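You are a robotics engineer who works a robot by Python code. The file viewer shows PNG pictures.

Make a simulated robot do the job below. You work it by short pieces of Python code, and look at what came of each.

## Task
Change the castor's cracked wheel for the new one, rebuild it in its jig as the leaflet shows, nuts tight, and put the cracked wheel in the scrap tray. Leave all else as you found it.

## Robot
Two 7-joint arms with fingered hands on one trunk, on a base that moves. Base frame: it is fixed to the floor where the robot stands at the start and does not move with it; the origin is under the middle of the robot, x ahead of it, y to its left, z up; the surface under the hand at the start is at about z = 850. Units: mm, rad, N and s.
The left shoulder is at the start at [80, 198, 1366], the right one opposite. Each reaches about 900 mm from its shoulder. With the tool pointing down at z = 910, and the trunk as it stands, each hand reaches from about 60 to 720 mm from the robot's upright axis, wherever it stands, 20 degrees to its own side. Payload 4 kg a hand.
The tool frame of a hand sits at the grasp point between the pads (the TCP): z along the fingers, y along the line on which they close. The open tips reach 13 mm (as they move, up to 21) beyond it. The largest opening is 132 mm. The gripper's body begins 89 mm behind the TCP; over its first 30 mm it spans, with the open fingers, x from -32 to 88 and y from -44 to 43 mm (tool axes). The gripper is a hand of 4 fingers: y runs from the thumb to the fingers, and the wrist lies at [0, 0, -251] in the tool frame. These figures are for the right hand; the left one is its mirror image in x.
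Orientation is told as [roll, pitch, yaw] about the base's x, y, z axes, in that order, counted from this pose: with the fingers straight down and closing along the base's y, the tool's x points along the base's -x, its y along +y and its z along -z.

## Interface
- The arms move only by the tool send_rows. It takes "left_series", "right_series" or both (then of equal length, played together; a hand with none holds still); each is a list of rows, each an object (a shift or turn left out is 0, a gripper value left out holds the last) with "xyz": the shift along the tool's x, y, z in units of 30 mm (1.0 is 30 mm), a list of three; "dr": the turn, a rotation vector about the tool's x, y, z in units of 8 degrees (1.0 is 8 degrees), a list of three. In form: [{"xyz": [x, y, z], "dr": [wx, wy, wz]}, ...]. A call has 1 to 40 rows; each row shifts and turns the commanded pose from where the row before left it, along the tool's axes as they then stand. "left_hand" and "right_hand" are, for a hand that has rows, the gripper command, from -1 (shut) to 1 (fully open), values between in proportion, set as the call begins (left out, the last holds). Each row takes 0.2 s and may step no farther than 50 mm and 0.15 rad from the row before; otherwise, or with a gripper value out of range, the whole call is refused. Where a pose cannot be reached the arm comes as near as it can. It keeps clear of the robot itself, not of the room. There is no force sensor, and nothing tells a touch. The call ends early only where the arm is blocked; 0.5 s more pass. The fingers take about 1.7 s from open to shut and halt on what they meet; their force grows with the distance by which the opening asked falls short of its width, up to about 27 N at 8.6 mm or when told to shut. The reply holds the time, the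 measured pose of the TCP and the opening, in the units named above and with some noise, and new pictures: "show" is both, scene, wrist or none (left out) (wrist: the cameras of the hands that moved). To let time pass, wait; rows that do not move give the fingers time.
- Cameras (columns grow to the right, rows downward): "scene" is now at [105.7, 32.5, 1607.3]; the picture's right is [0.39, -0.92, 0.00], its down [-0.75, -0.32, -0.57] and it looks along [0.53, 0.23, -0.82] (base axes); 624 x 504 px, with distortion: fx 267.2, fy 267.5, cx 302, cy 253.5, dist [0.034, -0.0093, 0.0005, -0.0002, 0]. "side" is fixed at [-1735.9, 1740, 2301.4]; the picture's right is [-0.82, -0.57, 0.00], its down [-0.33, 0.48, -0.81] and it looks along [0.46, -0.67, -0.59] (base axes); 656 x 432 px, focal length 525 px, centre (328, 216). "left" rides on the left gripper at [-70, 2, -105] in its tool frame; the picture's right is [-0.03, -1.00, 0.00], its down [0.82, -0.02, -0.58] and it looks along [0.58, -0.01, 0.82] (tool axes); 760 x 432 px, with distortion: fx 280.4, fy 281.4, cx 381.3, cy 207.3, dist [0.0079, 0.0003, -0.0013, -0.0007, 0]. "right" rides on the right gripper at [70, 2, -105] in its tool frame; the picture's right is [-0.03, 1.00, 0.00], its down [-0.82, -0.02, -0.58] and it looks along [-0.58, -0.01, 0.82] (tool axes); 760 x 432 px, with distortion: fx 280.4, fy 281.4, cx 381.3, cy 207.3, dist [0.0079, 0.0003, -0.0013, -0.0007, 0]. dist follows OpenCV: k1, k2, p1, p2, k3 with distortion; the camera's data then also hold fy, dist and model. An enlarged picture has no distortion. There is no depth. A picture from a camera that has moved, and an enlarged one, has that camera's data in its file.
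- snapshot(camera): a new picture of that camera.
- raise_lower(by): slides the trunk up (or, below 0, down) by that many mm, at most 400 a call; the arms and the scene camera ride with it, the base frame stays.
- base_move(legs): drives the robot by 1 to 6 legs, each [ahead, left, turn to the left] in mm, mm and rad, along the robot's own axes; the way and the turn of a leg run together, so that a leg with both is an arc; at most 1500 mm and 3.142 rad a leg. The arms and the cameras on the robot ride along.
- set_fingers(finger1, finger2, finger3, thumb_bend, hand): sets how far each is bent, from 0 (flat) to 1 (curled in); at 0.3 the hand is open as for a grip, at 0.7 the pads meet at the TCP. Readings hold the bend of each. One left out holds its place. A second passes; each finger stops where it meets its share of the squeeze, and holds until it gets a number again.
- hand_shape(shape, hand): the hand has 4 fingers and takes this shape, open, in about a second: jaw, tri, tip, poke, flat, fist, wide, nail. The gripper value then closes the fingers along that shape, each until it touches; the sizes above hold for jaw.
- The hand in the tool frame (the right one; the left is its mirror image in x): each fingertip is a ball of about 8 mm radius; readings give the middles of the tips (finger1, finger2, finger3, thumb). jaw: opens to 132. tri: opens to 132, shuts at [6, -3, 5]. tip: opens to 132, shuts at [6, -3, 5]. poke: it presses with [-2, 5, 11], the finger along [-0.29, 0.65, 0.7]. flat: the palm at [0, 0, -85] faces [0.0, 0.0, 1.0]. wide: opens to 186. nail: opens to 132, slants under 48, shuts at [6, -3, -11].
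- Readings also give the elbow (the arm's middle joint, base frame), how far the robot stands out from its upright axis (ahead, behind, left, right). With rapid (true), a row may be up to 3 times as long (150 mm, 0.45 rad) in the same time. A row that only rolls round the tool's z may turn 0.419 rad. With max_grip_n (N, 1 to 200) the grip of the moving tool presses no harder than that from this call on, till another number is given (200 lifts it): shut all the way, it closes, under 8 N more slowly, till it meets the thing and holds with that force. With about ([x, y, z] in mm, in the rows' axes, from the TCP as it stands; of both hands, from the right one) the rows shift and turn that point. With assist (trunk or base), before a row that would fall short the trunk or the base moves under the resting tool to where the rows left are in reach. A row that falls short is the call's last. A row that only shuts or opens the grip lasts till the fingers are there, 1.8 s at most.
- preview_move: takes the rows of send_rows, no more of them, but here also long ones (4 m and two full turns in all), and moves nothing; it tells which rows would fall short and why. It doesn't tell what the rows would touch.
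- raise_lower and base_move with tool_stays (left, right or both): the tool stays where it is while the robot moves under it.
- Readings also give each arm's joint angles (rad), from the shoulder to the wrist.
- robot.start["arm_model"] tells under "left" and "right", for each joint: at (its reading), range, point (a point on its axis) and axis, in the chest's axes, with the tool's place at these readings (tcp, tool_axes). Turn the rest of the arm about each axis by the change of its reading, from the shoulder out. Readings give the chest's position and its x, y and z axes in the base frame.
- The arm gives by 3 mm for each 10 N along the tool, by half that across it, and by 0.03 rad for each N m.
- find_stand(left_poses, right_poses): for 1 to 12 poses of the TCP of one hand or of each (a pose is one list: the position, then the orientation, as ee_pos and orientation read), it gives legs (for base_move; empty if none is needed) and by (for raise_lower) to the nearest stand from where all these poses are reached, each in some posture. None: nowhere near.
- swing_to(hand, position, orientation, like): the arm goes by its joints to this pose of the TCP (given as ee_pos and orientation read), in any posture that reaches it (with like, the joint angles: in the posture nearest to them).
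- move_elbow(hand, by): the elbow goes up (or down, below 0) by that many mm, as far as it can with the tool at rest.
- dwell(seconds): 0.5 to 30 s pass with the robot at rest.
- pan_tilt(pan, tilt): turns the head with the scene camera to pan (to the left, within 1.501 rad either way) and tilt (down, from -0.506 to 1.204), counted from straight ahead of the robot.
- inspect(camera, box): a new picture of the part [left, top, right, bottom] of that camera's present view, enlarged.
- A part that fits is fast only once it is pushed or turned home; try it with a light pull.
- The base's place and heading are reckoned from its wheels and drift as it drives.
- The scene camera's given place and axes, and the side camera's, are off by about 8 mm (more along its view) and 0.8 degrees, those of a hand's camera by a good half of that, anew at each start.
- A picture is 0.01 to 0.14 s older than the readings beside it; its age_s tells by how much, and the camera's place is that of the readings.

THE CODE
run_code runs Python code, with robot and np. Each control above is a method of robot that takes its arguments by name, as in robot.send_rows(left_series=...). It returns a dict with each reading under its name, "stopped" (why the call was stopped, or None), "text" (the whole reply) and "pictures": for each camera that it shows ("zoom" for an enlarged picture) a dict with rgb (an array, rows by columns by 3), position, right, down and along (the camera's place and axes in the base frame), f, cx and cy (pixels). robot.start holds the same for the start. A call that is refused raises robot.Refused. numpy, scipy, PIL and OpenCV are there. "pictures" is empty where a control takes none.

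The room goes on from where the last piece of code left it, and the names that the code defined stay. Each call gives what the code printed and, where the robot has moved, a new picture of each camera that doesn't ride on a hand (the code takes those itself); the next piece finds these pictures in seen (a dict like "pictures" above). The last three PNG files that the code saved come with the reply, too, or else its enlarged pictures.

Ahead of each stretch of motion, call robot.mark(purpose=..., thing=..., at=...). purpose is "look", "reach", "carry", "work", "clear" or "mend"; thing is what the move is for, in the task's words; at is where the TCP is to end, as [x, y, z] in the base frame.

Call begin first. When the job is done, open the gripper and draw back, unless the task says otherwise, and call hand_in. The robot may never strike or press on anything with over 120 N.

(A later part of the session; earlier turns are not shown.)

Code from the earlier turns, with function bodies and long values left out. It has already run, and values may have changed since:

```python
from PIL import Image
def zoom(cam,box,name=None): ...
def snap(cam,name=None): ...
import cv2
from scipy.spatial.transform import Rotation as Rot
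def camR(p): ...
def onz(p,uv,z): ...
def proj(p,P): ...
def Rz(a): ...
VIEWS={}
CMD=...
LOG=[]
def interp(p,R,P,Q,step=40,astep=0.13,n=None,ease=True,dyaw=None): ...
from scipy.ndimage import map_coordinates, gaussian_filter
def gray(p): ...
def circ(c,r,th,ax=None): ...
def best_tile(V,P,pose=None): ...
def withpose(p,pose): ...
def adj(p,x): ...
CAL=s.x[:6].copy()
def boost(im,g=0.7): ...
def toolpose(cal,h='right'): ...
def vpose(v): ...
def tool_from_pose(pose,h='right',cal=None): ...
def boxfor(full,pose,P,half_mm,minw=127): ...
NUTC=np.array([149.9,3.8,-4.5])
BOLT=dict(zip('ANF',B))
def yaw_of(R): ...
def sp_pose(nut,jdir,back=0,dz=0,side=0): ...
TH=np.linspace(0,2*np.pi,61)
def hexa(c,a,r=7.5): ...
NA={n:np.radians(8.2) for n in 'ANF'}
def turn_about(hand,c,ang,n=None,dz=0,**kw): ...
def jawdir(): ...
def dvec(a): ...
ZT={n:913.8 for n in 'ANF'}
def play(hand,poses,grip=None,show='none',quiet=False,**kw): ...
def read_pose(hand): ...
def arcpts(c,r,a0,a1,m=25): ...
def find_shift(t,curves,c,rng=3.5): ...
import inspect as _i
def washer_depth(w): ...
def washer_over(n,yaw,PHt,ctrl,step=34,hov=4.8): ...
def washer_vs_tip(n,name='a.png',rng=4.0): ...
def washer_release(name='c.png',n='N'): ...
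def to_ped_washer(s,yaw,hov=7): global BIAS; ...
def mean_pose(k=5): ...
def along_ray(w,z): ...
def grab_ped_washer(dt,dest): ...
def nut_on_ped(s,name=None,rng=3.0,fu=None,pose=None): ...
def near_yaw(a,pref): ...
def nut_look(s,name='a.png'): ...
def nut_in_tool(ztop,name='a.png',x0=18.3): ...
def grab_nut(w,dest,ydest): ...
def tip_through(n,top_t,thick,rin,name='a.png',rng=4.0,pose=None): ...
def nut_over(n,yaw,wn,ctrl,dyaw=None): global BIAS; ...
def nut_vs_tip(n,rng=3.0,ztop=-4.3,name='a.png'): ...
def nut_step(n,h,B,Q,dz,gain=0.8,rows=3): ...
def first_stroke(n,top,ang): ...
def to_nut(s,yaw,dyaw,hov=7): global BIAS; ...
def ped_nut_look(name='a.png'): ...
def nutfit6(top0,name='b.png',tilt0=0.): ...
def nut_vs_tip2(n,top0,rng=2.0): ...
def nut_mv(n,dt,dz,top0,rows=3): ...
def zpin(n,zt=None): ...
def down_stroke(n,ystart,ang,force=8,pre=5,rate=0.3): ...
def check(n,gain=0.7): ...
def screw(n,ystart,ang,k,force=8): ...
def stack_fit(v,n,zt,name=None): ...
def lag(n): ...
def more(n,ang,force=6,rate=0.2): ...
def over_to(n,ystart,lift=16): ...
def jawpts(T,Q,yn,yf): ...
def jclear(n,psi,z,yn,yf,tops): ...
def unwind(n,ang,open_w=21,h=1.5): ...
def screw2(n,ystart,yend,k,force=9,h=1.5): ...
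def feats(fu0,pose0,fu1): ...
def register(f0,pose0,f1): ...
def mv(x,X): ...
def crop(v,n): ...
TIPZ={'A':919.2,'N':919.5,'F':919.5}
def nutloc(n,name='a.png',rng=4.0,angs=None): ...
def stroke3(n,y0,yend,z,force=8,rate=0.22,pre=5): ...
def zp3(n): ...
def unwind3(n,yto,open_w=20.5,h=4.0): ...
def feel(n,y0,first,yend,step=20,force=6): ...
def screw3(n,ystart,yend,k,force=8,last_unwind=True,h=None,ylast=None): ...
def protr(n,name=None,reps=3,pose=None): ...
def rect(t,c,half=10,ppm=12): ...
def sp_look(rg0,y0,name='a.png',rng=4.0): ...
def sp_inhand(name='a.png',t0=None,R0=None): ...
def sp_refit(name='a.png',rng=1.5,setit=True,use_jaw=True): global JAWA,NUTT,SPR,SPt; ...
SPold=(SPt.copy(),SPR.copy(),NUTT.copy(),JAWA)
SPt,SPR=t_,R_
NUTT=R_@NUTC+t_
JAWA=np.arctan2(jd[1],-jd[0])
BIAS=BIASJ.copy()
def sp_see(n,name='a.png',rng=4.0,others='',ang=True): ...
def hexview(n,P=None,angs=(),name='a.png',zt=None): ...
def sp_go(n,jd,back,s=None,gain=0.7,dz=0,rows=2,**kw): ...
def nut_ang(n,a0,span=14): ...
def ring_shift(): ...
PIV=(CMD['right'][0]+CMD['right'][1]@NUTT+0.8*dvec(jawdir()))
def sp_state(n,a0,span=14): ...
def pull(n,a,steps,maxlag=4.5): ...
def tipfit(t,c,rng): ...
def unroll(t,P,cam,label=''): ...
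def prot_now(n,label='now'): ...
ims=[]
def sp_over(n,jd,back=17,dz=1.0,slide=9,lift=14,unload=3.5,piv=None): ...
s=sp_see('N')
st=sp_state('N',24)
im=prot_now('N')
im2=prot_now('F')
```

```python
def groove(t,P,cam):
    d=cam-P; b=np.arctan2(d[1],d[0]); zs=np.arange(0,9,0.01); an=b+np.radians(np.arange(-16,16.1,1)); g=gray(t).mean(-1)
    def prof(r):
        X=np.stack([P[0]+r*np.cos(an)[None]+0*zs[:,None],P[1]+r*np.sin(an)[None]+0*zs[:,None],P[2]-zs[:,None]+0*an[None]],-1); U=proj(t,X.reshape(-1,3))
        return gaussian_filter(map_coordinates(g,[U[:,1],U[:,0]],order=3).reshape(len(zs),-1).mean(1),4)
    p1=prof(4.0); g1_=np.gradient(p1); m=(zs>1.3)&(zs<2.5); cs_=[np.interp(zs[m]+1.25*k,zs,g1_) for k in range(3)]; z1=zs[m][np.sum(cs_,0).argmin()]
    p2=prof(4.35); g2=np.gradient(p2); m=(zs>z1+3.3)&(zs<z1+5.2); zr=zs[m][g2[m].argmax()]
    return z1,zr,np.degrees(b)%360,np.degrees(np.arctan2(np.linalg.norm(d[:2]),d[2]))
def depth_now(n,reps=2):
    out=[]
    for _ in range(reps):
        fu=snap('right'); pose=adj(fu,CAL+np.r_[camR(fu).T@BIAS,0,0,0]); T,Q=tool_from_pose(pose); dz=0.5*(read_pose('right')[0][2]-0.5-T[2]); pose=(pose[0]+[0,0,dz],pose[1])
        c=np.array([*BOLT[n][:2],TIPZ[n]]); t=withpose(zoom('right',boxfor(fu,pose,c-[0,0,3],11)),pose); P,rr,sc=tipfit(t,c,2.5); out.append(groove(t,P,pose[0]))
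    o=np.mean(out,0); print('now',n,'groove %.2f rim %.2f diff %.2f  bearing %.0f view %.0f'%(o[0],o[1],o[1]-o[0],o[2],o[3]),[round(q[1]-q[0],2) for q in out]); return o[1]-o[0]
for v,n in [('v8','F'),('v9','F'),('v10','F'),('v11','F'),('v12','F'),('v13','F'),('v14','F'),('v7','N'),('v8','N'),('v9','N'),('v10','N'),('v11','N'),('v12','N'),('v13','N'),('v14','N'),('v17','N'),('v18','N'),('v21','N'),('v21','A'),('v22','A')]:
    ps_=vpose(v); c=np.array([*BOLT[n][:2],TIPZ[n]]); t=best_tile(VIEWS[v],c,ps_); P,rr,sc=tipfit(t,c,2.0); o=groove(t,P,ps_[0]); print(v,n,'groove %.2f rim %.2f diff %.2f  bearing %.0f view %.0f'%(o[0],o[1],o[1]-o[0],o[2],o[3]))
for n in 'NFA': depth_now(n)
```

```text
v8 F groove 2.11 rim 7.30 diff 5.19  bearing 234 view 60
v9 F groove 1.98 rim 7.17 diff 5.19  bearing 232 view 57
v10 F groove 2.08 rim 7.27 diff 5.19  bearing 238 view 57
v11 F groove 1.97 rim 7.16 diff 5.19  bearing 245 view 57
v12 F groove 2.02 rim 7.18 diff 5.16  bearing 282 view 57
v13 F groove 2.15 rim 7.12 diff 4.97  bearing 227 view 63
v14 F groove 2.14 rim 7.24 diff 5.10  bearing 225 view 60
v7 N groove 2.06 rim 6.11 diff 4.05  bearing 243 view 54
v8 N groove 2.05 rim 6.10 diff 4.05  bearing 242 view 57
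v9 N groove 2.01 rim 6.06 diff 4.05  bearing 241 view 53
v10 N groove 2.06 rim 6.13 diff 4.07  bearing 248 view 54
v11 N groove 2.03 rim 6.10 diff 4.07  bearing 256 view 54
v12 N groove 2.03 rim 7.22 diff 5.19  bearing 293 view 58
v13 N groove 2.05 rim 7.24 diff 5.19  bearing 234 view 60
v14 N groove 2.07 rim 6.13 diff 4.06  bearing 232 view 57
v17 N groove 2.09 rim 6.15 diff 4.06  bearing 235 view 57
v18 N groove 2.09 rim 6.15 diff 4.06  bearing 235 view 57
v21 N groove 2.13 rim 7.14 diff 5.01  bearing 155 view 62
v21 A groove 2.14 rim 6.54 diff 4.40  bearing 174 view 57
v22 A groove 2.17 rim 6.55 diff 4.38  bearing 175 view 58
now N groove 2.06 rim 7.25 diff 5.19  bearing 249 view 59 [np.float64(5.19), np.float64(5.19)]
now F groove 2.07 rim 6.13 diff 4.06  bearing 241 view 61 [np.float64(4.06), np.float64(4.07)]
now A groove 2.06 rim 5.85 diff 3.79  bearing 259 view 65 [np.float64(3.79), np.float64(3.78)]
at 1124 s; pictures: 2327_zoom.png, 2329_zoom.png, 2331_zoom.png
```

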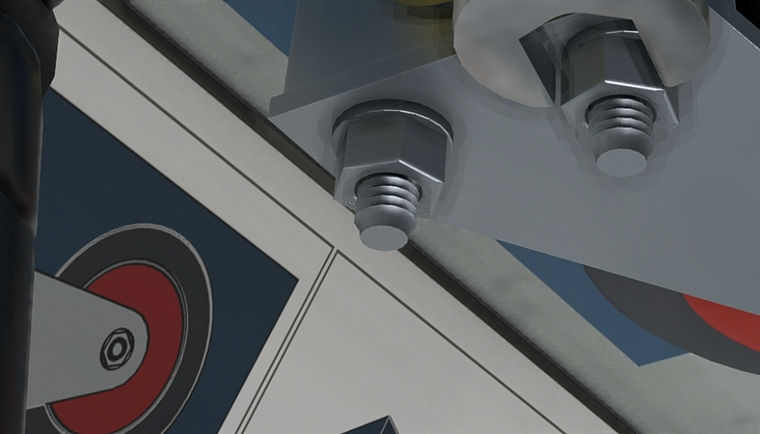

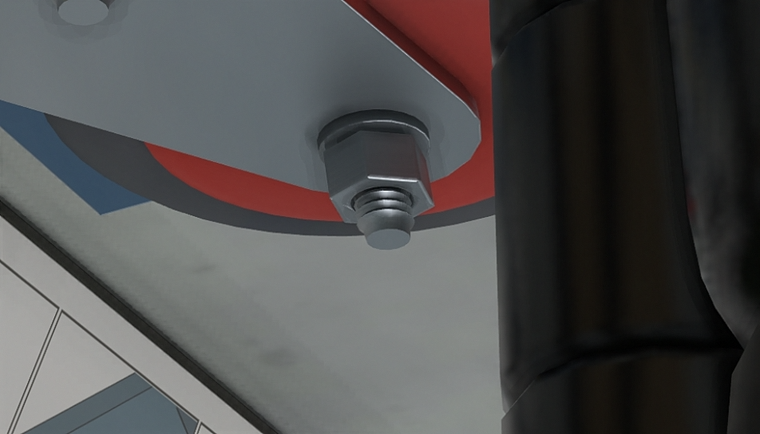

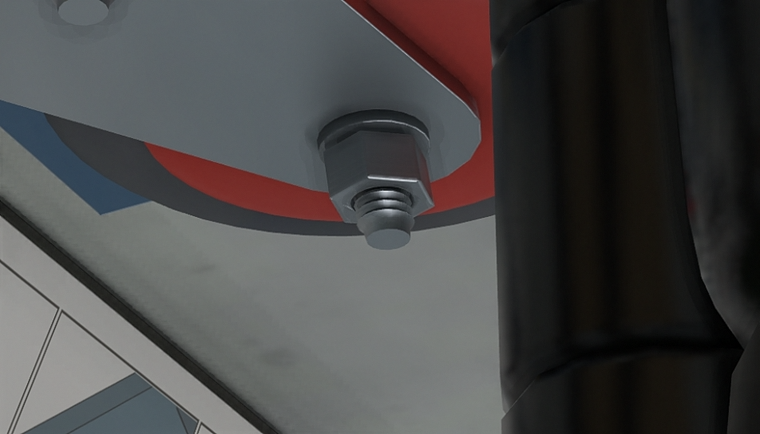

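```python
WIN=[3.3,4.45]
exec(_i.getsource(groove).replace("m=(zs>z1+3.3)&(zs<z1+5.2)","m=(zs>z1+WIN[0])&(zs<z1+WIN[1])"))
for v,n in [('v8','F'),('v9','F'),('v10','F'),('v11','F'),('v12','F'),('v13','F'),('v14','F'),('v17','F'),('v8','N'),('v12','N'),('v13','N'),('v18','N'),('v19','N'),('v20','N'),('v21','N'),('v22','N'),('v21','A'),('v22','A'),('v17','A'),('v18','A')]:
    WIN[:]=[3.3,4.45] if n!='A' else [2.7,3.9]
    ps_=vpose(v); c=np.array([*BOLT[n][:2],TIPZ[n]]); t=best_tile(VIEWS[v],c,ps_); P,rr,sc=tipfit(t,c,2.0); o=groove(t,P,ps_[0]); print(v,n,'groove %.2f rim %.2f diff %.2f  bearing %.0f view %.0f'%(o[0],o[1],o[1]-o[0],o[2],o[3]),'px/mm %.1f'%(t['f']/np.linalg.norm(ps_[0]-c)))
def depth(n):
    WIN[:]=[3.3,4.45] if n!='A' else [2.7,3.9]; return depth_now(n)
for n in 'NFA': depth(n)
Image.fromarray(np.hstack([im,im2])).save('a.png')
```

```text
v8 F groove 2.11 rim 6.17 diff 4.06  bearing 234 view 60 px/mm 7.8
v9 F groove 1.98 rim 6.06 diff 4.08  bearing 232 view 57 px/mm 8.4
v10 F groove 2.08 rim 6.15 diff 4.07  bearing 238 view 57 px/mm 8.3
v11 F groove 1.97 rim 6.02 diff 4.05  bearing 245 view 57 px/mm 8.4
v12 F groove 2.02 rim 6.02 diff 4.00  bearing 282 view 57 px/mm 8.3
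v13 F groove 2.15 rim 6.11 diff 3.96  bearing 227 view 63 px/mm 7.0
v14 F groove 2.14 rim 6.10 diff 3.96  bearing 225 view 60 px/mm 7.6
v17 F groove 2.12 rim 6.08 diff 3.96  bearing 227 view 61 px/mm 7.9
v8 N groove 2.05 rim 6.10 diff 4.05  bearing 242 view 57 px/mm 8.5
v12 N groove 2.03 rim 6.15 diff 4.12  bearing 293 view 58 px/mm 8.2
v13 N groove 2.05 rim 6.10 diff 4.05  bearing 234 view 60 px/mm 7.8
v18 N groove 2.09 rim 6.15 diff 4.06  bearing 235 view 57 px/mm 9.2
v19 N groove 2.04 rim 6.12 diff 4.08  bearing 234 view 56 px/mm 9.6
v20 N groove 2.00 rim 6.05 diff 4.05  bearing 240 view 54 px/mm 9.9
v21 N groove 2.13 rim 6.11 diff 3.98  bearing 155 view 62 px/mm 7.6
v22 N groove 2.15 rim 6.14 diff 3.99  bearing 155 view 63 px/mm 7.9
v21 A groove 2.14 rim 4.85 diff 2.71  bearing 174 view 57 px/mm 8.9
v22 A groove 2.17 rim 4.88 diff 2.71  bearing 175 view 58 px/mm 9.2
v17 A groove 1.31 rim 4.02 diff 2.71  bearing 249 view 64 px/mm 7.1
v18 A groove 1.31 rim 4.02 diff 2.71  bearing 250 view 64 px/mm 7.3
now N groove 2.06 rim 6.14 diff 4.08  bearing 249 view 59 [np.float64(4.08), np.float64(4.08)]
now F groove 2.08 rim 6.15 diff 4.07  bearing 241 view 61 [np.float64(4.06), np.float64(4.07)]
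now A groove 2.08 rim 5.87 diff 3.79  bearing 259 view 65 [np.float64(3.79), np.float64(3.79)]
at 1124 s; pictures: a.png
```

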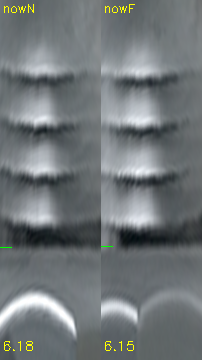

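```python
robot.mark(purpose='work',thing='nut',at=list(sp_pose('N',np.radians(83.5))[0]))
r=sp_go('N',83.5,8,s,gain=0.7,dz=0.3,rows=3); s=sp_see('N')
```

```text
t 1124.4 r [507.6 156.6 924.3] err [-1.1 -2.1 -1.8] rot [-8. -3.  4.] w 4.0 j7 0.178  
N tip sc 2.3 vs map [-1.8 -1.6] hex 24 (3.2) top 913.3 jaw dir 83.8 along -8.1 side -0.1 up -1.2 T-cmd [ 0.5 -0.2 -1. ]
at 1124 s; pictures: scene, side, a.png
```

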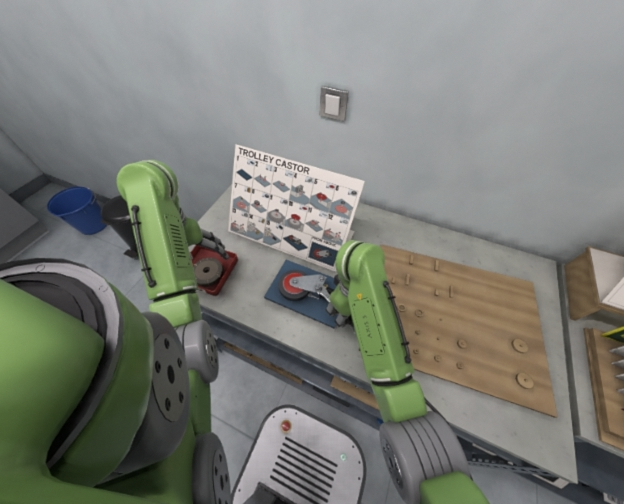

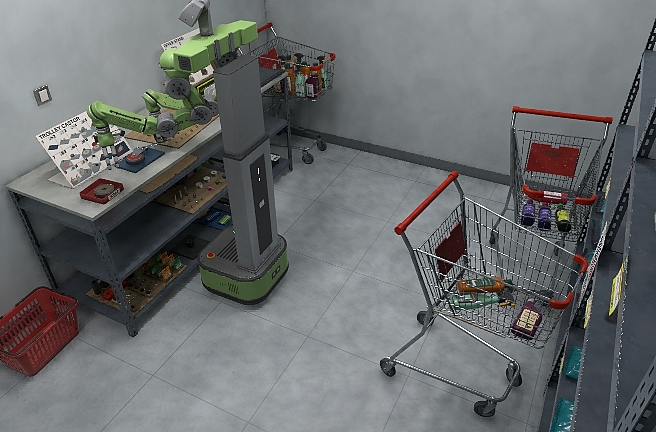

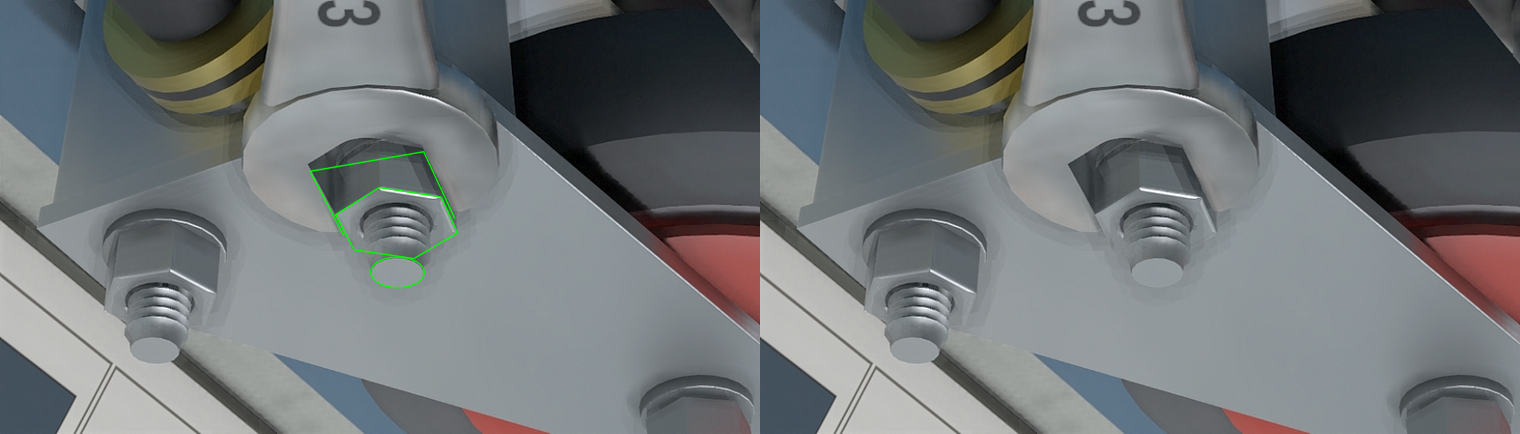

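```python
def sp_pitch(dz):
    global SPR,NUTT,SPt
    a=dz/101.8; Rr=Rot.from_rotvec([0,a,0]).as_matrix(); c=np.array([0,0,11.]); SPR=Rr@SPR; SPt=c+Rr@(SPt-c); NUTT=SPR@NUTC+SPt; print('NUTT',NUTT)
sp_pitch(1.0); s=sp_see('N',None)
p,Rc=CMD['right']; err=(s['T']+s['Q']@NUTT)-(p+Rc@NUTT); CMD['right']=[p+0.7*err,Rc]
P1,Q1=sp_pose('N',np.radians(83.5),back=7.5,dz=-0.2); P2,Q2=sp_pose('N',np.radians(83.5),back=1.0,dz=-0.2)
r=play('right',[(P1,Q1)]+interp(P1,Q1,P2,Q2,n=3)+[(P2,Q2)]); s=sp_see('N')
```

```text
NUTT [-101.73    2.61   15.01]
N tip sc 2.3 vs map [-1.8 -1.6] hex 24 (3.2) top 913.3 jaw dir 83.8 along -8.2 side -0.1 up -2.2 T-cmd [ 0.5 -0.2 -1. ]
t 1125.5 r [509.5 164.1 928.1] err [ 0.  -1.6  1.5] rot [-2.  1.  2.] w 4.0 j7 0.188  
N tip sc 2.4 vs map [ 0.2 -1.6] hex 33 (1.8) top 913.3 jaw dir 83.5 along -1.7 side 0.2 up 1.0 T-cmd [-0.2 -0.6  1.4]
at 1126 s; pictures: scene, side, a.png
```

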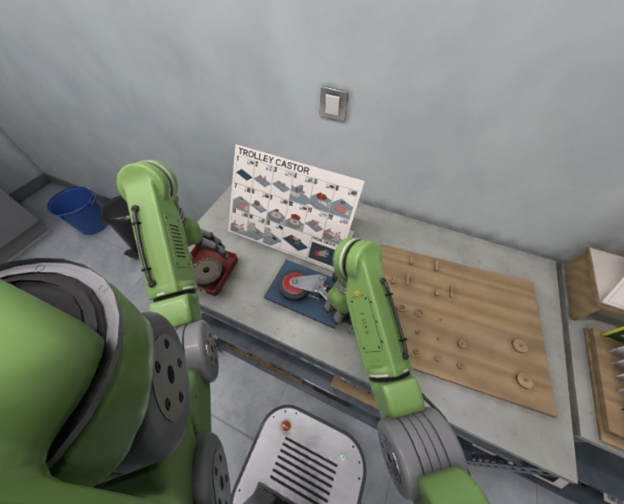

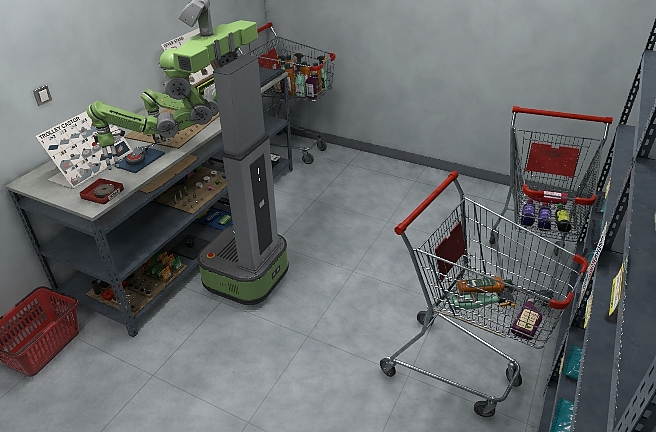

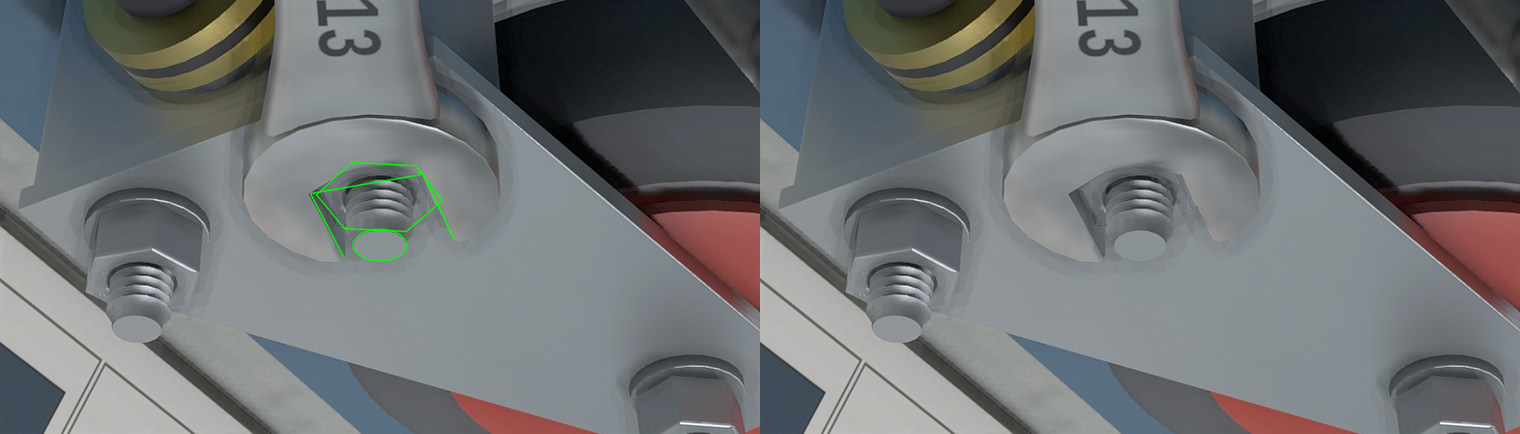

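```python
p,Rc=CMD['right']; P=p+0.7*dvec(jawdir())+[0,0,-1.3]
r=play('right',[(P,Rc),(P,Rc)]); s=sp_see('N'); ONNUT=True; st=sp_state('N',23); Image.fromarray(st['im']).save('b.png')
```

```text
t 1126.0 r [508.8 166.1 925.8] err [-0.8 -0.3  0.5] rot [-2.  1.  2.] w 4.0 j7 0.195  
N tip sc 2.3 vs map [ 0.3 -2.4] hex 21 (3.4) top 913.3 jaw dir 83.5 along -0.0 side -0.1 up -1.5 T-cmd [0.2 0.3 0.2]
N nut 23.5 (q 0.98) cmd jaw 83.5 nut lag 0.0 hand lag 0.1 err in tool [ 0.6  0.6 -0.5] ring shift [-0.1  0.4] bolt vs map [ 0.3 -2.4] tips y [7.7, 8.0, -8.1, -4.7]
at 1126 s; pictures: scene, side, a.png, b.png
```

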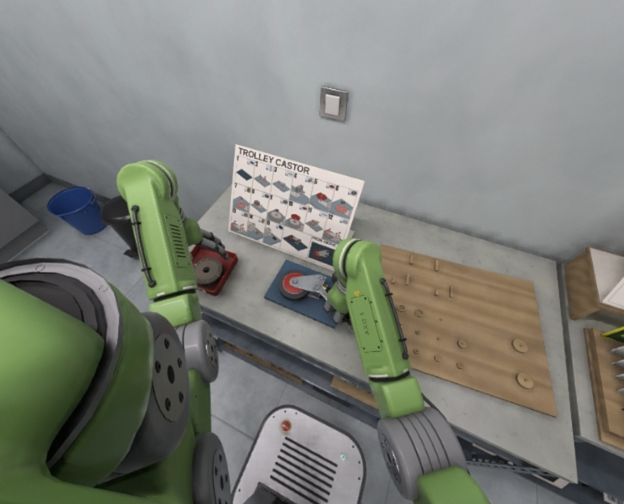

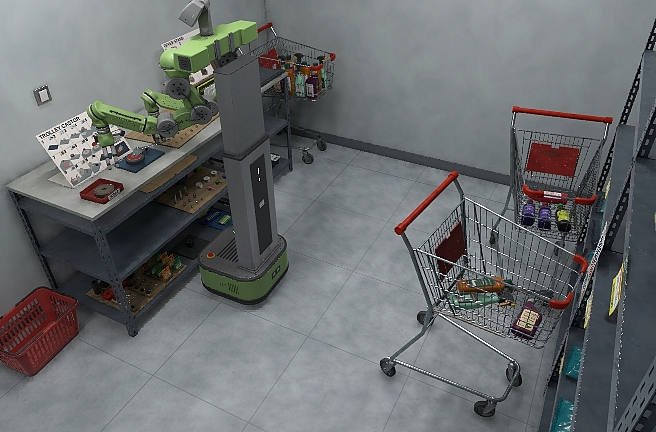

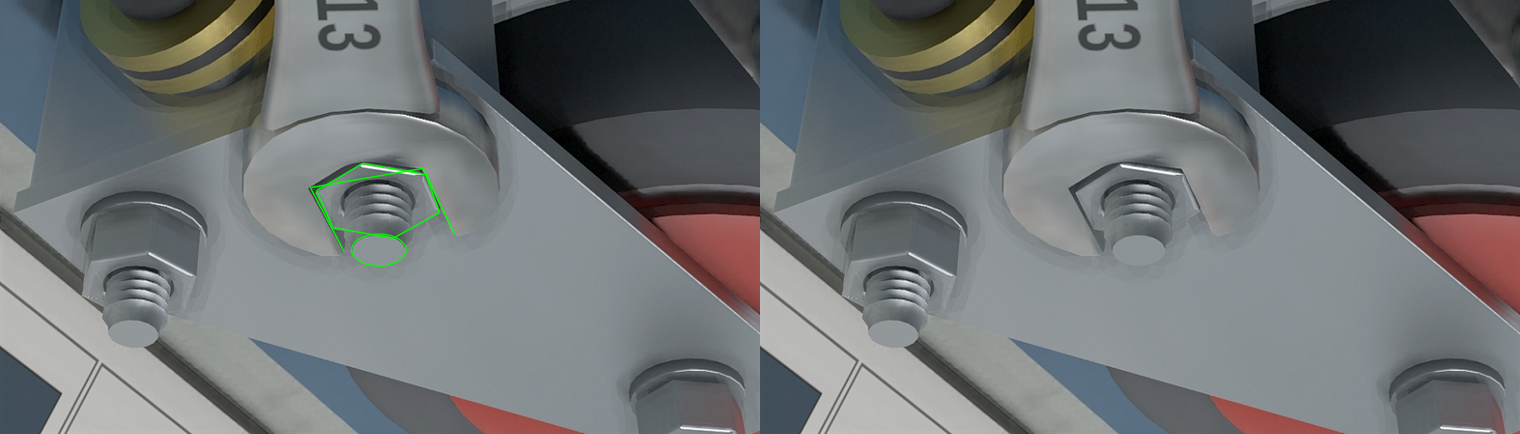

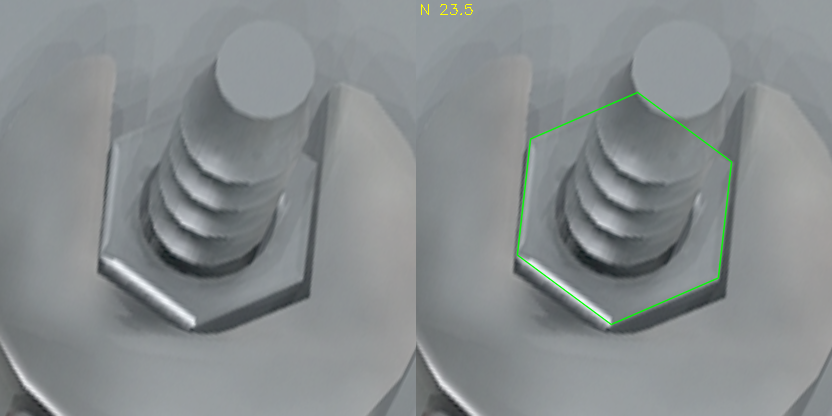

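```python
def pull(n,a,steps,maxlag=4.9):
    for d in steps:
        r=turn_about('right',PIV,-np.radians(d),n=max(2,int(np.ceil(d/3.5))),quiet=True); st=sp_state(n,a-d/2,d/2+5); a=st['a']
        WIN[:]=[3.3,4.45] if n!='A' else [2.7,3.9]; depth_now(n,1)
        if r['stopped'] or st['lag']>maxlag or np.abs(st['rs']).max()>1.0 or np.linalg.norm(st['off']-[0.2,-1.2])>2.9 or st['hl']>1.3 or st['q']<0.8: break
    NA[n]=np.radians(a); Image.fromarray(st['im']).save('a.png'); return st
PIV=CMD['right'][0]+CMD['right'][1]@NUTT+0.4*dvec(jawdir()); depth('N')
st=pull('N',23.5,[12,10,10,10,10,10])
Image.fromarray(boost(zoom('right',[320,262,450,345])['rgb'],0.7)).save('b.png')
```

```text
now N groove 1.98 rim 6.08 diff 4.10  bearing 248 view 57 [np.float64(4.1), np.float64(4.1)]
N nut 13.0 (q 0.82) cmd jaw 71.5 nut lag 1.5 hand lag -0.1 err in tool [ 1.6  1.2 -1.5] ring shift [-0.1  0.4] bolt vs map [ 0.1 -1.2] tips y [7.7, 8.0, -8.6, -4.7]
now N groove 2.02 rim 6.16 diff 4.14  bearing 236 view 57 [np.float64(4.14)]
N nut 5.0 (q 0.85) cmd jaw 61.5 nut lag 3.5 hand lag 0.4 err in tool [ 1.7 -1.6 -0.8] ring shift [-0.   0.1] bolt vs map [-1.8 -0.8] tips y [7.7, 8.0, -8.0, -5.7]
now N groove 2.05 rim 6.20 diff 4.15  bearing 226 view 57 [np.float64(4.15)]
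N nut -4.5 (q 0.84) cmd jaw 51.5 nut lag 4.0 hand lag 0.8 err in tool [ 0.1 -1.5 -0.6] ring shift [-0. -0.] bolt vs map [ 0.4 -0.9] tips y [7.7, 8.0, -8.0, -5.7]
now N groove 2.02 rim 6.18 diff 4.16  bearing 217 view 57 [np.float64(4.16)]
N nut -15.0 (q 0.84) cmd jaw 41.5 nut lag 3.5 hand lag 0.4 err in tool [ 1.1  0.6 -1.1] ring shift [0.  0.1] bolt vs map [ 0.6 -1.3] tips y [7.7, 8.0, -8.0, -5.9]
now N groove 2.03 rim 6.22 diff 4.19  bearing 206 view 57 [np.float64(4.19)]
N nut -24.0 (q 0.84) cmd jaw 31.5 nut lag 4.5 hand lag 0.6 err in tool [ 1.1 -1.3  0.1] ring shift [-0.1 -0.2] bolt vs map [-1.2  0. ] tips y [7.7, 7.9, -8.0, -5.7]
now N groove 2.05 rim 5.93 diff 3.88  bearing 197 view 57 [np.float64(3.88)]
N nut -34.5 (q 0.84) cmd jaw 21.5 nut lag 4.0 hand lag 0.5 err in tool [ 2.8 -0.9  0.2] ring shift [-0.1 -0.2] bolt vs map [-1.2 -1. ] tips y [7.7, 7.9, -8.0, -5.7]
now N groove 1.96 rim 5.80 diff 3.84  bearing 186 view 57 [np.float64(3.84)]
at 1132 s; pictures: scene, side, a.png, b.png
```

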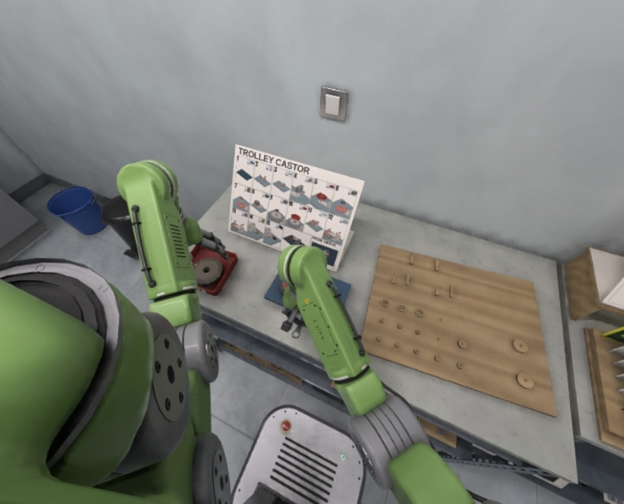

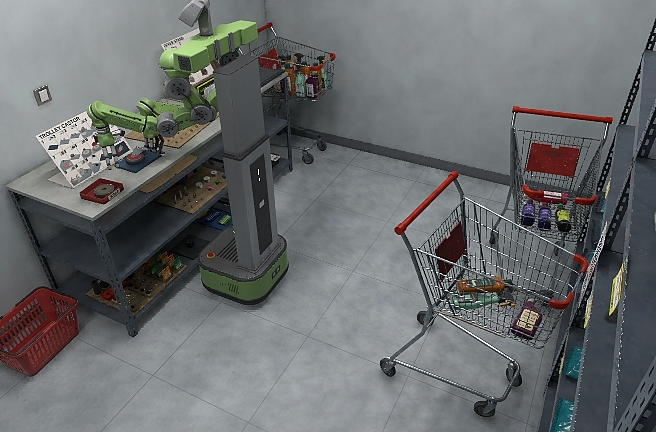

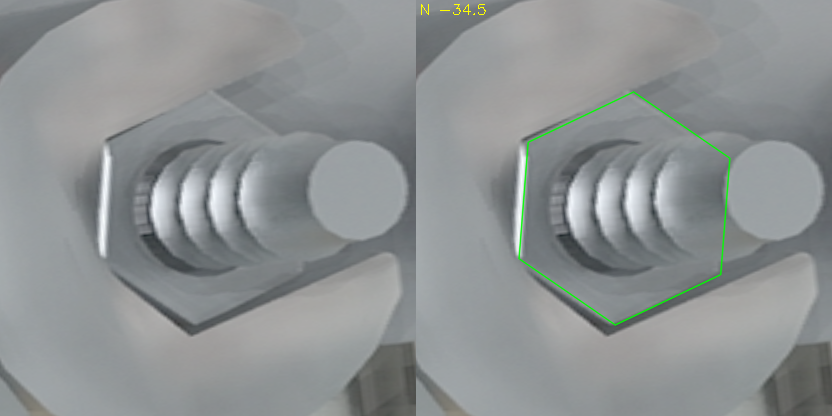

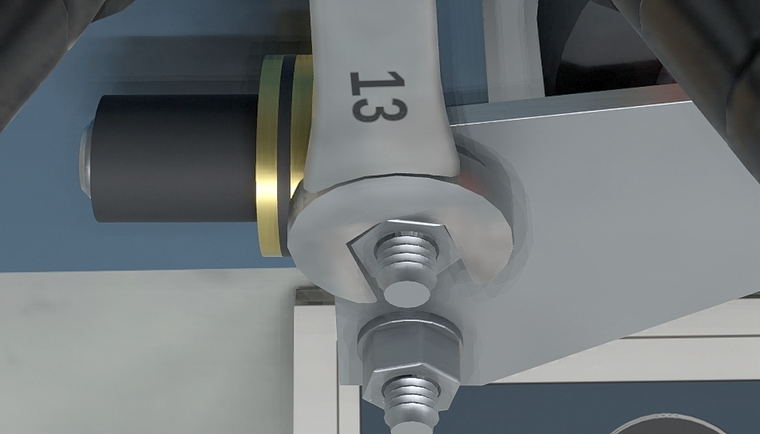

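```python
st=pull('N',st['a'],[10,10,10,10])
Image.fromarray(boost(zoom('right',[320,262,450,345])['rgb'],0.7)).save('b.png')
```

```text
N nut -44.5 (q 0.83) cmd jaw 11.5 nut lag 4.0 hand lag 0.2 err in tool [ 1.  -0.4 -1.6] ring shift [-0.1 -0.5] bolt vs map [-0.5 -1.2] tips y [7.7, 8.7, -8.0, -6.3]
now N groove 2.03 rim 5.89 diff 3.86  bearing 176 view 57 [np.float64(3.86)]
N nut -53.5 (q 0.85) cmd jaw 1.5 nut lag 5.0 hand lag 0.1 err in tool [2.4 0.1 0.2] ring shift [-0.  -0.6] bolt vs map [-0.4 -1. ] tips y [7.7, 7.9, -8.0, -6.3]
now N groove 2.05 rim 5.95 diff 3.90  bearing 166 view 58 [np.float64(3.9)]
at 1134 s; pictures: scene, side, a.png, b.png
```

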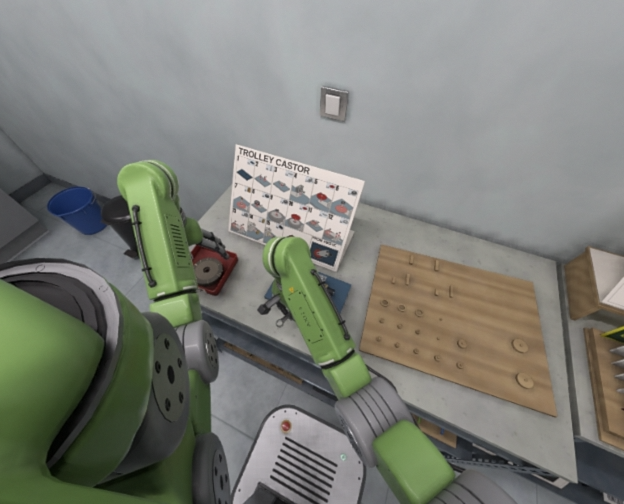

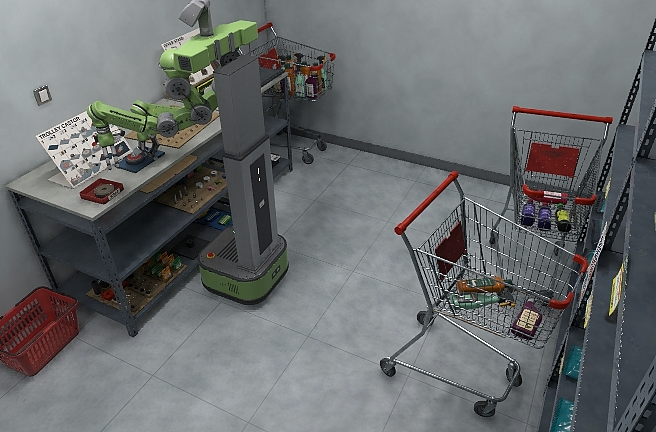

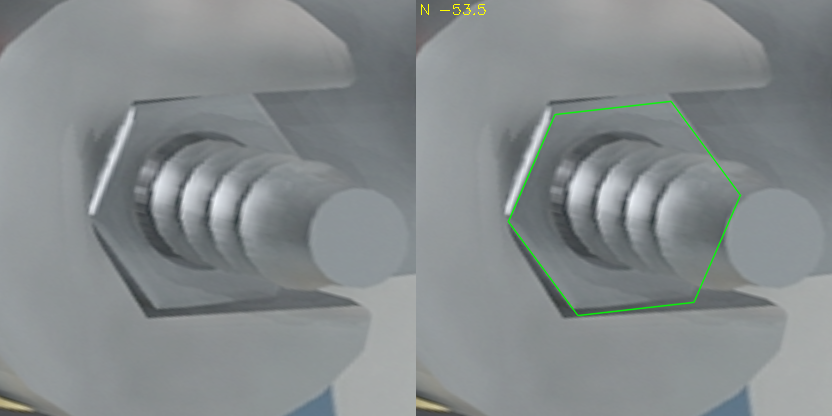

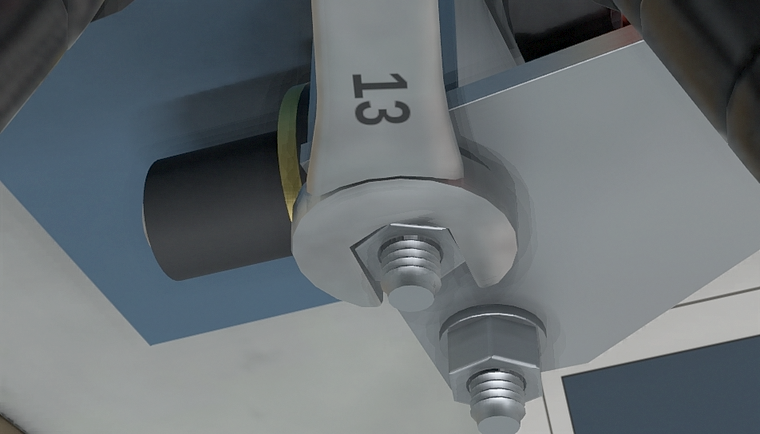

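```python
def pull(n,a,steps,maxlag=7.0,maxring=1.7):
    for d in steps:
        r=turn_about('right',PIV,-np.radians(d),n=max(2,int(np.ceil(d/3.5))),quiet=True); st=sp_state(n,a-d/2,d/2+5); a=st['a']
        if r['stopped'] or st['lag']>maxlag or np.abs(st['rs']).max()>maxring or np.linalg.norm(st['off']-[0.2,-1.2])>2.9 or st['hl']>1.3 or st['q']<0.7: break
    NA[n]=np.radians(a); Image.fromarray(st['im']).save('a.png'); return st
st=pull('N',st['a'],[6,6,6,6])
Image.fromarray(boost(zoom('right',[320,262,450,345])['rgb'],0.7)).save('b.png'); Image.fromarray(snap('right')['rgb']).save('c.png')
```

```text
N nut -59.0 (q 0.83) cmd jaw 355.5 nut lag 5.5 hand lag 0.6 err in tool [ 1.7 -2.2 -0.7] ring shift [-0.  -0.8] bolt vs map [-0.9 -1.6] tips y [7.7, 9.4, -8.0, -6.3]
N nut -64.5 (q 0.84) cmd jaw 349.5 nut lag 6.0 hand lag 0.7 err in tool [ 1.5 -1.3 -0.9] ring shift [-0.  -0.8] bolt vs map [-1.5 -2.2] tips y [7.7, 9.4, -8.0, -6.3]
N nut -70.5 (q 0.30) cmd jaw 343.5 nut lag 6.0 hand lag 1.0 err in tool [ 2.6 -4.  -0.3] ring shift [-0.1 -1.2] bolt vs map [-3.7 -0.1] tips y [7.7, 9.4, -8.0, -6.3]
at 1136 s; pictures: scene, side, a.png, b.png, c.png
```

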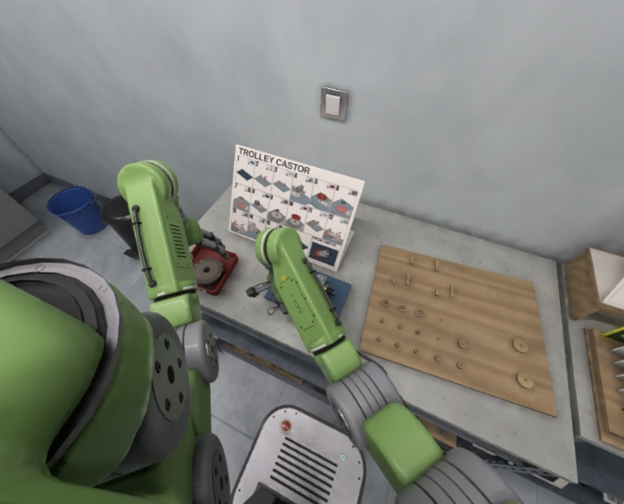

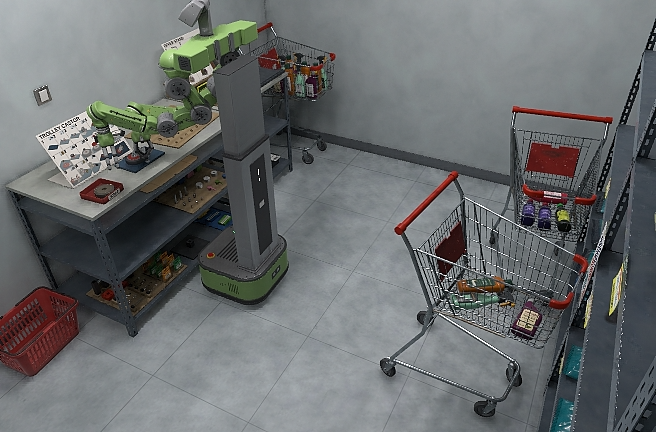

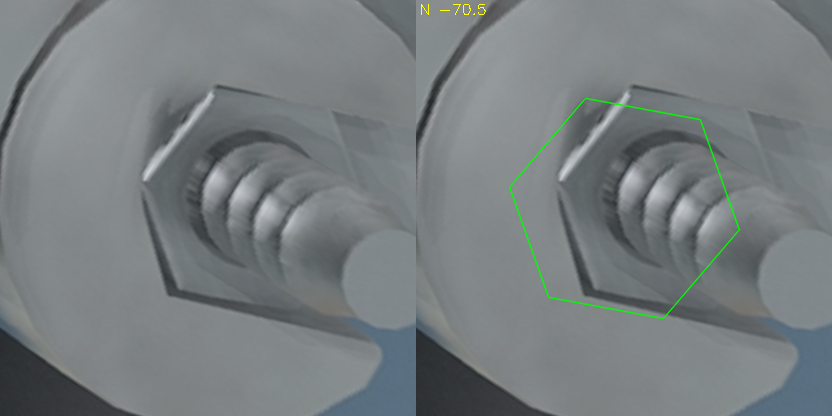

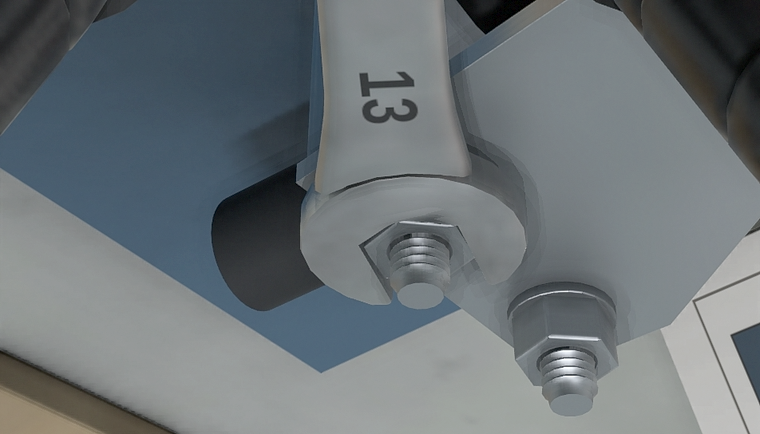

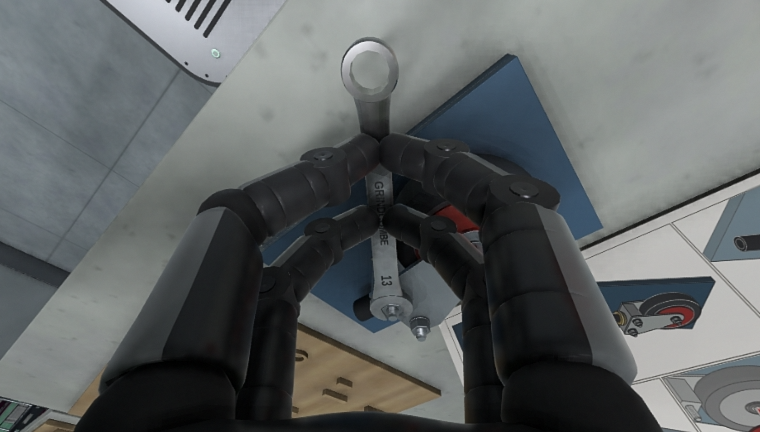

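```python
def edge_ang(n,a0,span=8):
    """nut angle from its two near top edges, wherever they lie"""
    fu=snap('right'); pose=adj(fu,CAL+np.r_[camR(fu).T@BIAS,0,0,0]); T,Q=tool_from_pose(pose); dz=0.5*(read_pose('right')[0][2]-0.5-T[2]); pose=(pose[0]+[0,0,dz],pose[1])
    c=np.array([*BOLT[n][:2],913.3 if n!='A' else 913.9]); t=withpose(zoom('right',boxfor(fu,pose,c,13)),pose); k=np.linspace(0.12,0.88,9)[:,None]; d=pose[0]-c; b=np.degrees(np.arctan2(d[1],d[0])); best=(-1,)
    V=hexa(c,np.radians(a0),7.3); near=[i for i in range(6) if abs((a0+30+60*i-b+180)%360-180)<62]
    uv,sc=find_shift(t,[V[i]*(1-k)+V[i+1]*k for i in near]+[arcpts(c,4.35,b-70,b+70,14),circ(c+[0,0,6.1 if n!='A' else 5.3],3.0,TH[::2])],c,4.0); P=onz(t,uv,c[2])
    im=np.ascontiguousarray(rect(t,P,11,18)); g=gaussian_filter(im.mean(-1).astype(float),1.0); gy,gx=np.gradient(g); kk=np.linspace(-2.6,2.6,20); sh=np.arange(-0.8,0.81,0.05); prof=[]
    i0=min(near,key=lambda i:abs((a0+30+60*i-b+180)%360-180))
    for a in a0+np.arange(-span,span+.1,0.25):
        nn=dvec(np.radians(a+30+60*i0))[:2]; tt=np.array([-nn[1],nn[0]]); X=(6.3+sh)[:,None,None]*nn+kk[None,:,None]*tt; co=[198-18*X[...,1],198+18*X[...,0]]
        G=map_coordinates(gx,co,order=1)*nn[0]-map_coordinates(gy,co,order=1)*nn[1]; prof.append(((G.mean(1)**2).sum()/((G**2).mean(1).sum()+1),a))
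    q,a=max(prof); V=hexa([0,0,0],np.radians(a),7.3); cv2.polylines(im,[(np.c_[198+18*V[:,0],198-18*V[:,1]]*16).astype(np.int32)],False,(0,255,0),1,cv2.LINE_AA,4); cv2.putText(im,'%s %.1f'%(n,a),(3,14),0,0.5,(255,255,0))
    return a,im,(P-c)[:2],q
nut_ang=edge_ang
st0=sp_state('N',-68,8); aF=edge_ang('F',-68); print('F',aF[0],aF[2])
r=turn_about('right',PIV,-np.radians(2.5),n=2); st=sp_state('N',-69,8); aF2=edge_ang('F',-68); print('F',aF2[0],aF2[2])
Image.fromarray(np.hstack([st0['im'],st['im'],aF[1],aF2[1]])).save('a.png'); Image.fromarray(boost(zoom('right',[320,262,450,345])['rgb'],0.7)).save('b.png')
```

```text
N nut -69.5 (q 0.96) cmd jaw 343.5 nut lag 7.0 hand lag 1.0 err in tool [ 2.6 -4.  -0.3] ring shift [-0.1 -1.2] bolt vs map [-0.2  0.2] tips y [7.7, 9.4, -8.0, -6.3]
F -67.0 [-0.97 -0.38]
t 1137.2 r [455.  316.5 926.4] err [-3.7 -0.9  1.1] rot [-4.  1. 11.] w 4.1 j7 2.299  
N nut -72.0 (q 0.95) cmd jaw 341.0 nut lag 7.0 hand lag 0.6 err in tool [ 2.6 -2.8 -1.1] ring shift [-0.  -1.2] bolt vs map [ 1.6 -0.9] tips y [7.9, 9.4, -8.0, -6.3]
F -67.0 [ 1.49 -1.39]
at 1137 s; pictures: scene, side, a.png, b.png
```

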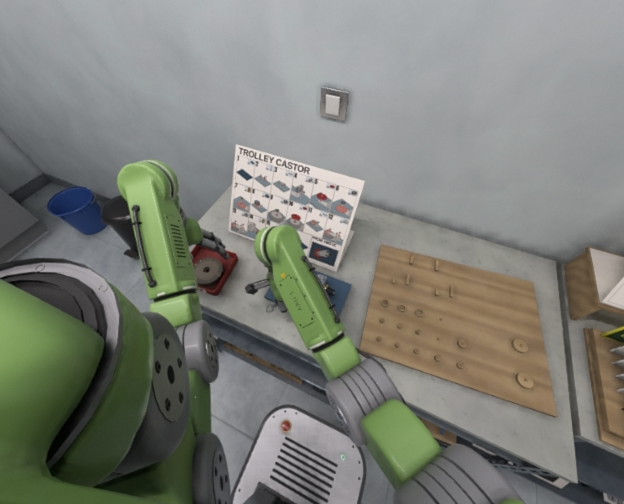

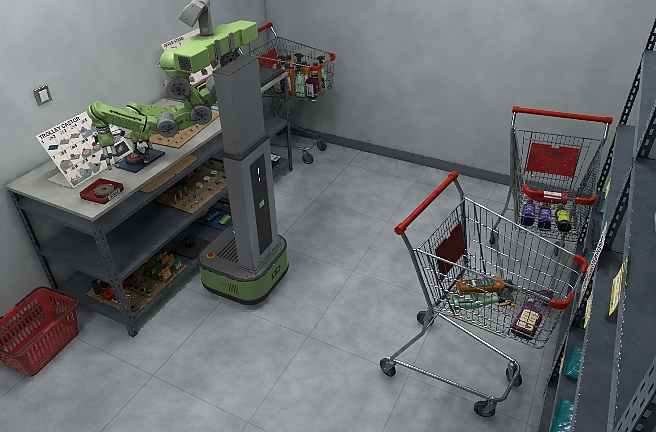

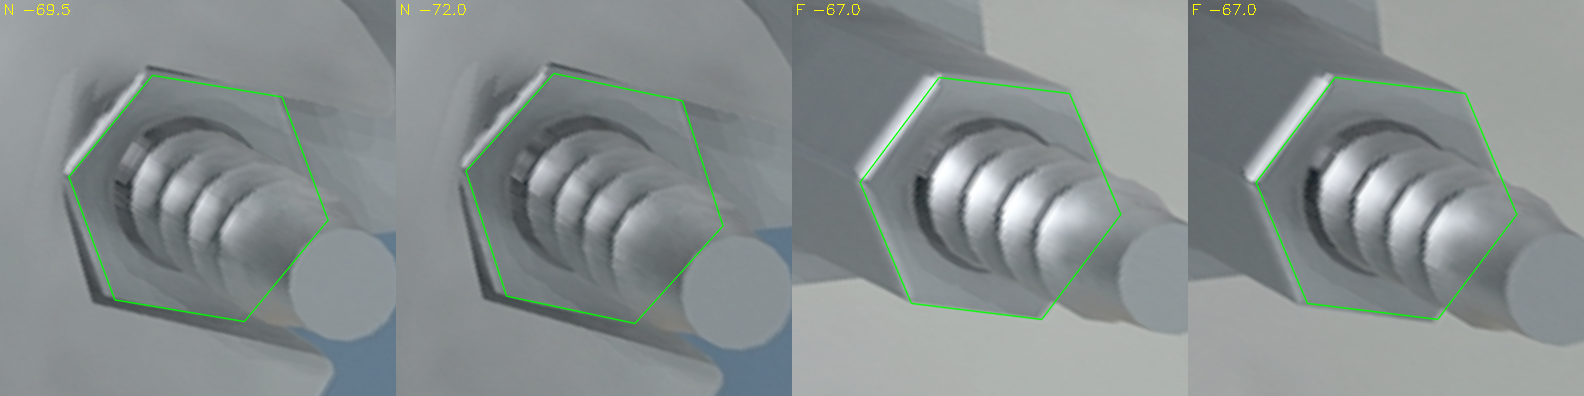

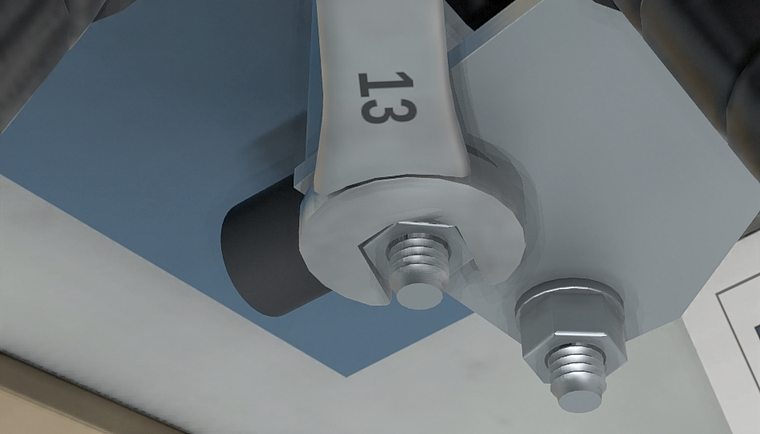

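```python
NA['N']=np.radians(48); ZT['N']=913.5; NA['F']=np.radians(53)
r=sp_over('F',113,back=19,dz=1.5,unload=6.5); ONNUT=False; s=sp_see('F'); st=sp_state('F',53,8); depth('F'); depth('N')
Image.fromarray(st['im']).save('b.png')
```

```text
t 1142.4 r [602.6 147.  929.2] err [ 0.3 -2.1  0.9] rot [-2. -4.  1.] w 4.1 j7 -0.363  
F tip sc 2.0 vs map [-0.1 -6.4] hex 55 (1.5) top 913.7 jaw dir 113.0 along -14.8 side -1.2 up 2.4 T-cmd [-0.6  4.4  1.2]
F nut 54.0 (q 0.99) cmd jaw 113.0 nut lag 1.0 hand lag 0.1 err in tool [ 2.1 -0.  -0.9] ring shift [-0.2 -0.1] bolt vs map [ 0.  -0.7] tips y [7.7, 7.9, -7.8, -5.5]
now F groove 2.29 rim 6.38 diff 4.10  bearing 278 view 59 [np.float64(4.1), np.float64(4.1)]
now N groove 2.07 rim 6.34 diff 4.27  bearing 288 view 59 [np.float64(4.44), np.float64(4.1)]
at 1142 s; pictures: scene, side, a.png, b.png
```

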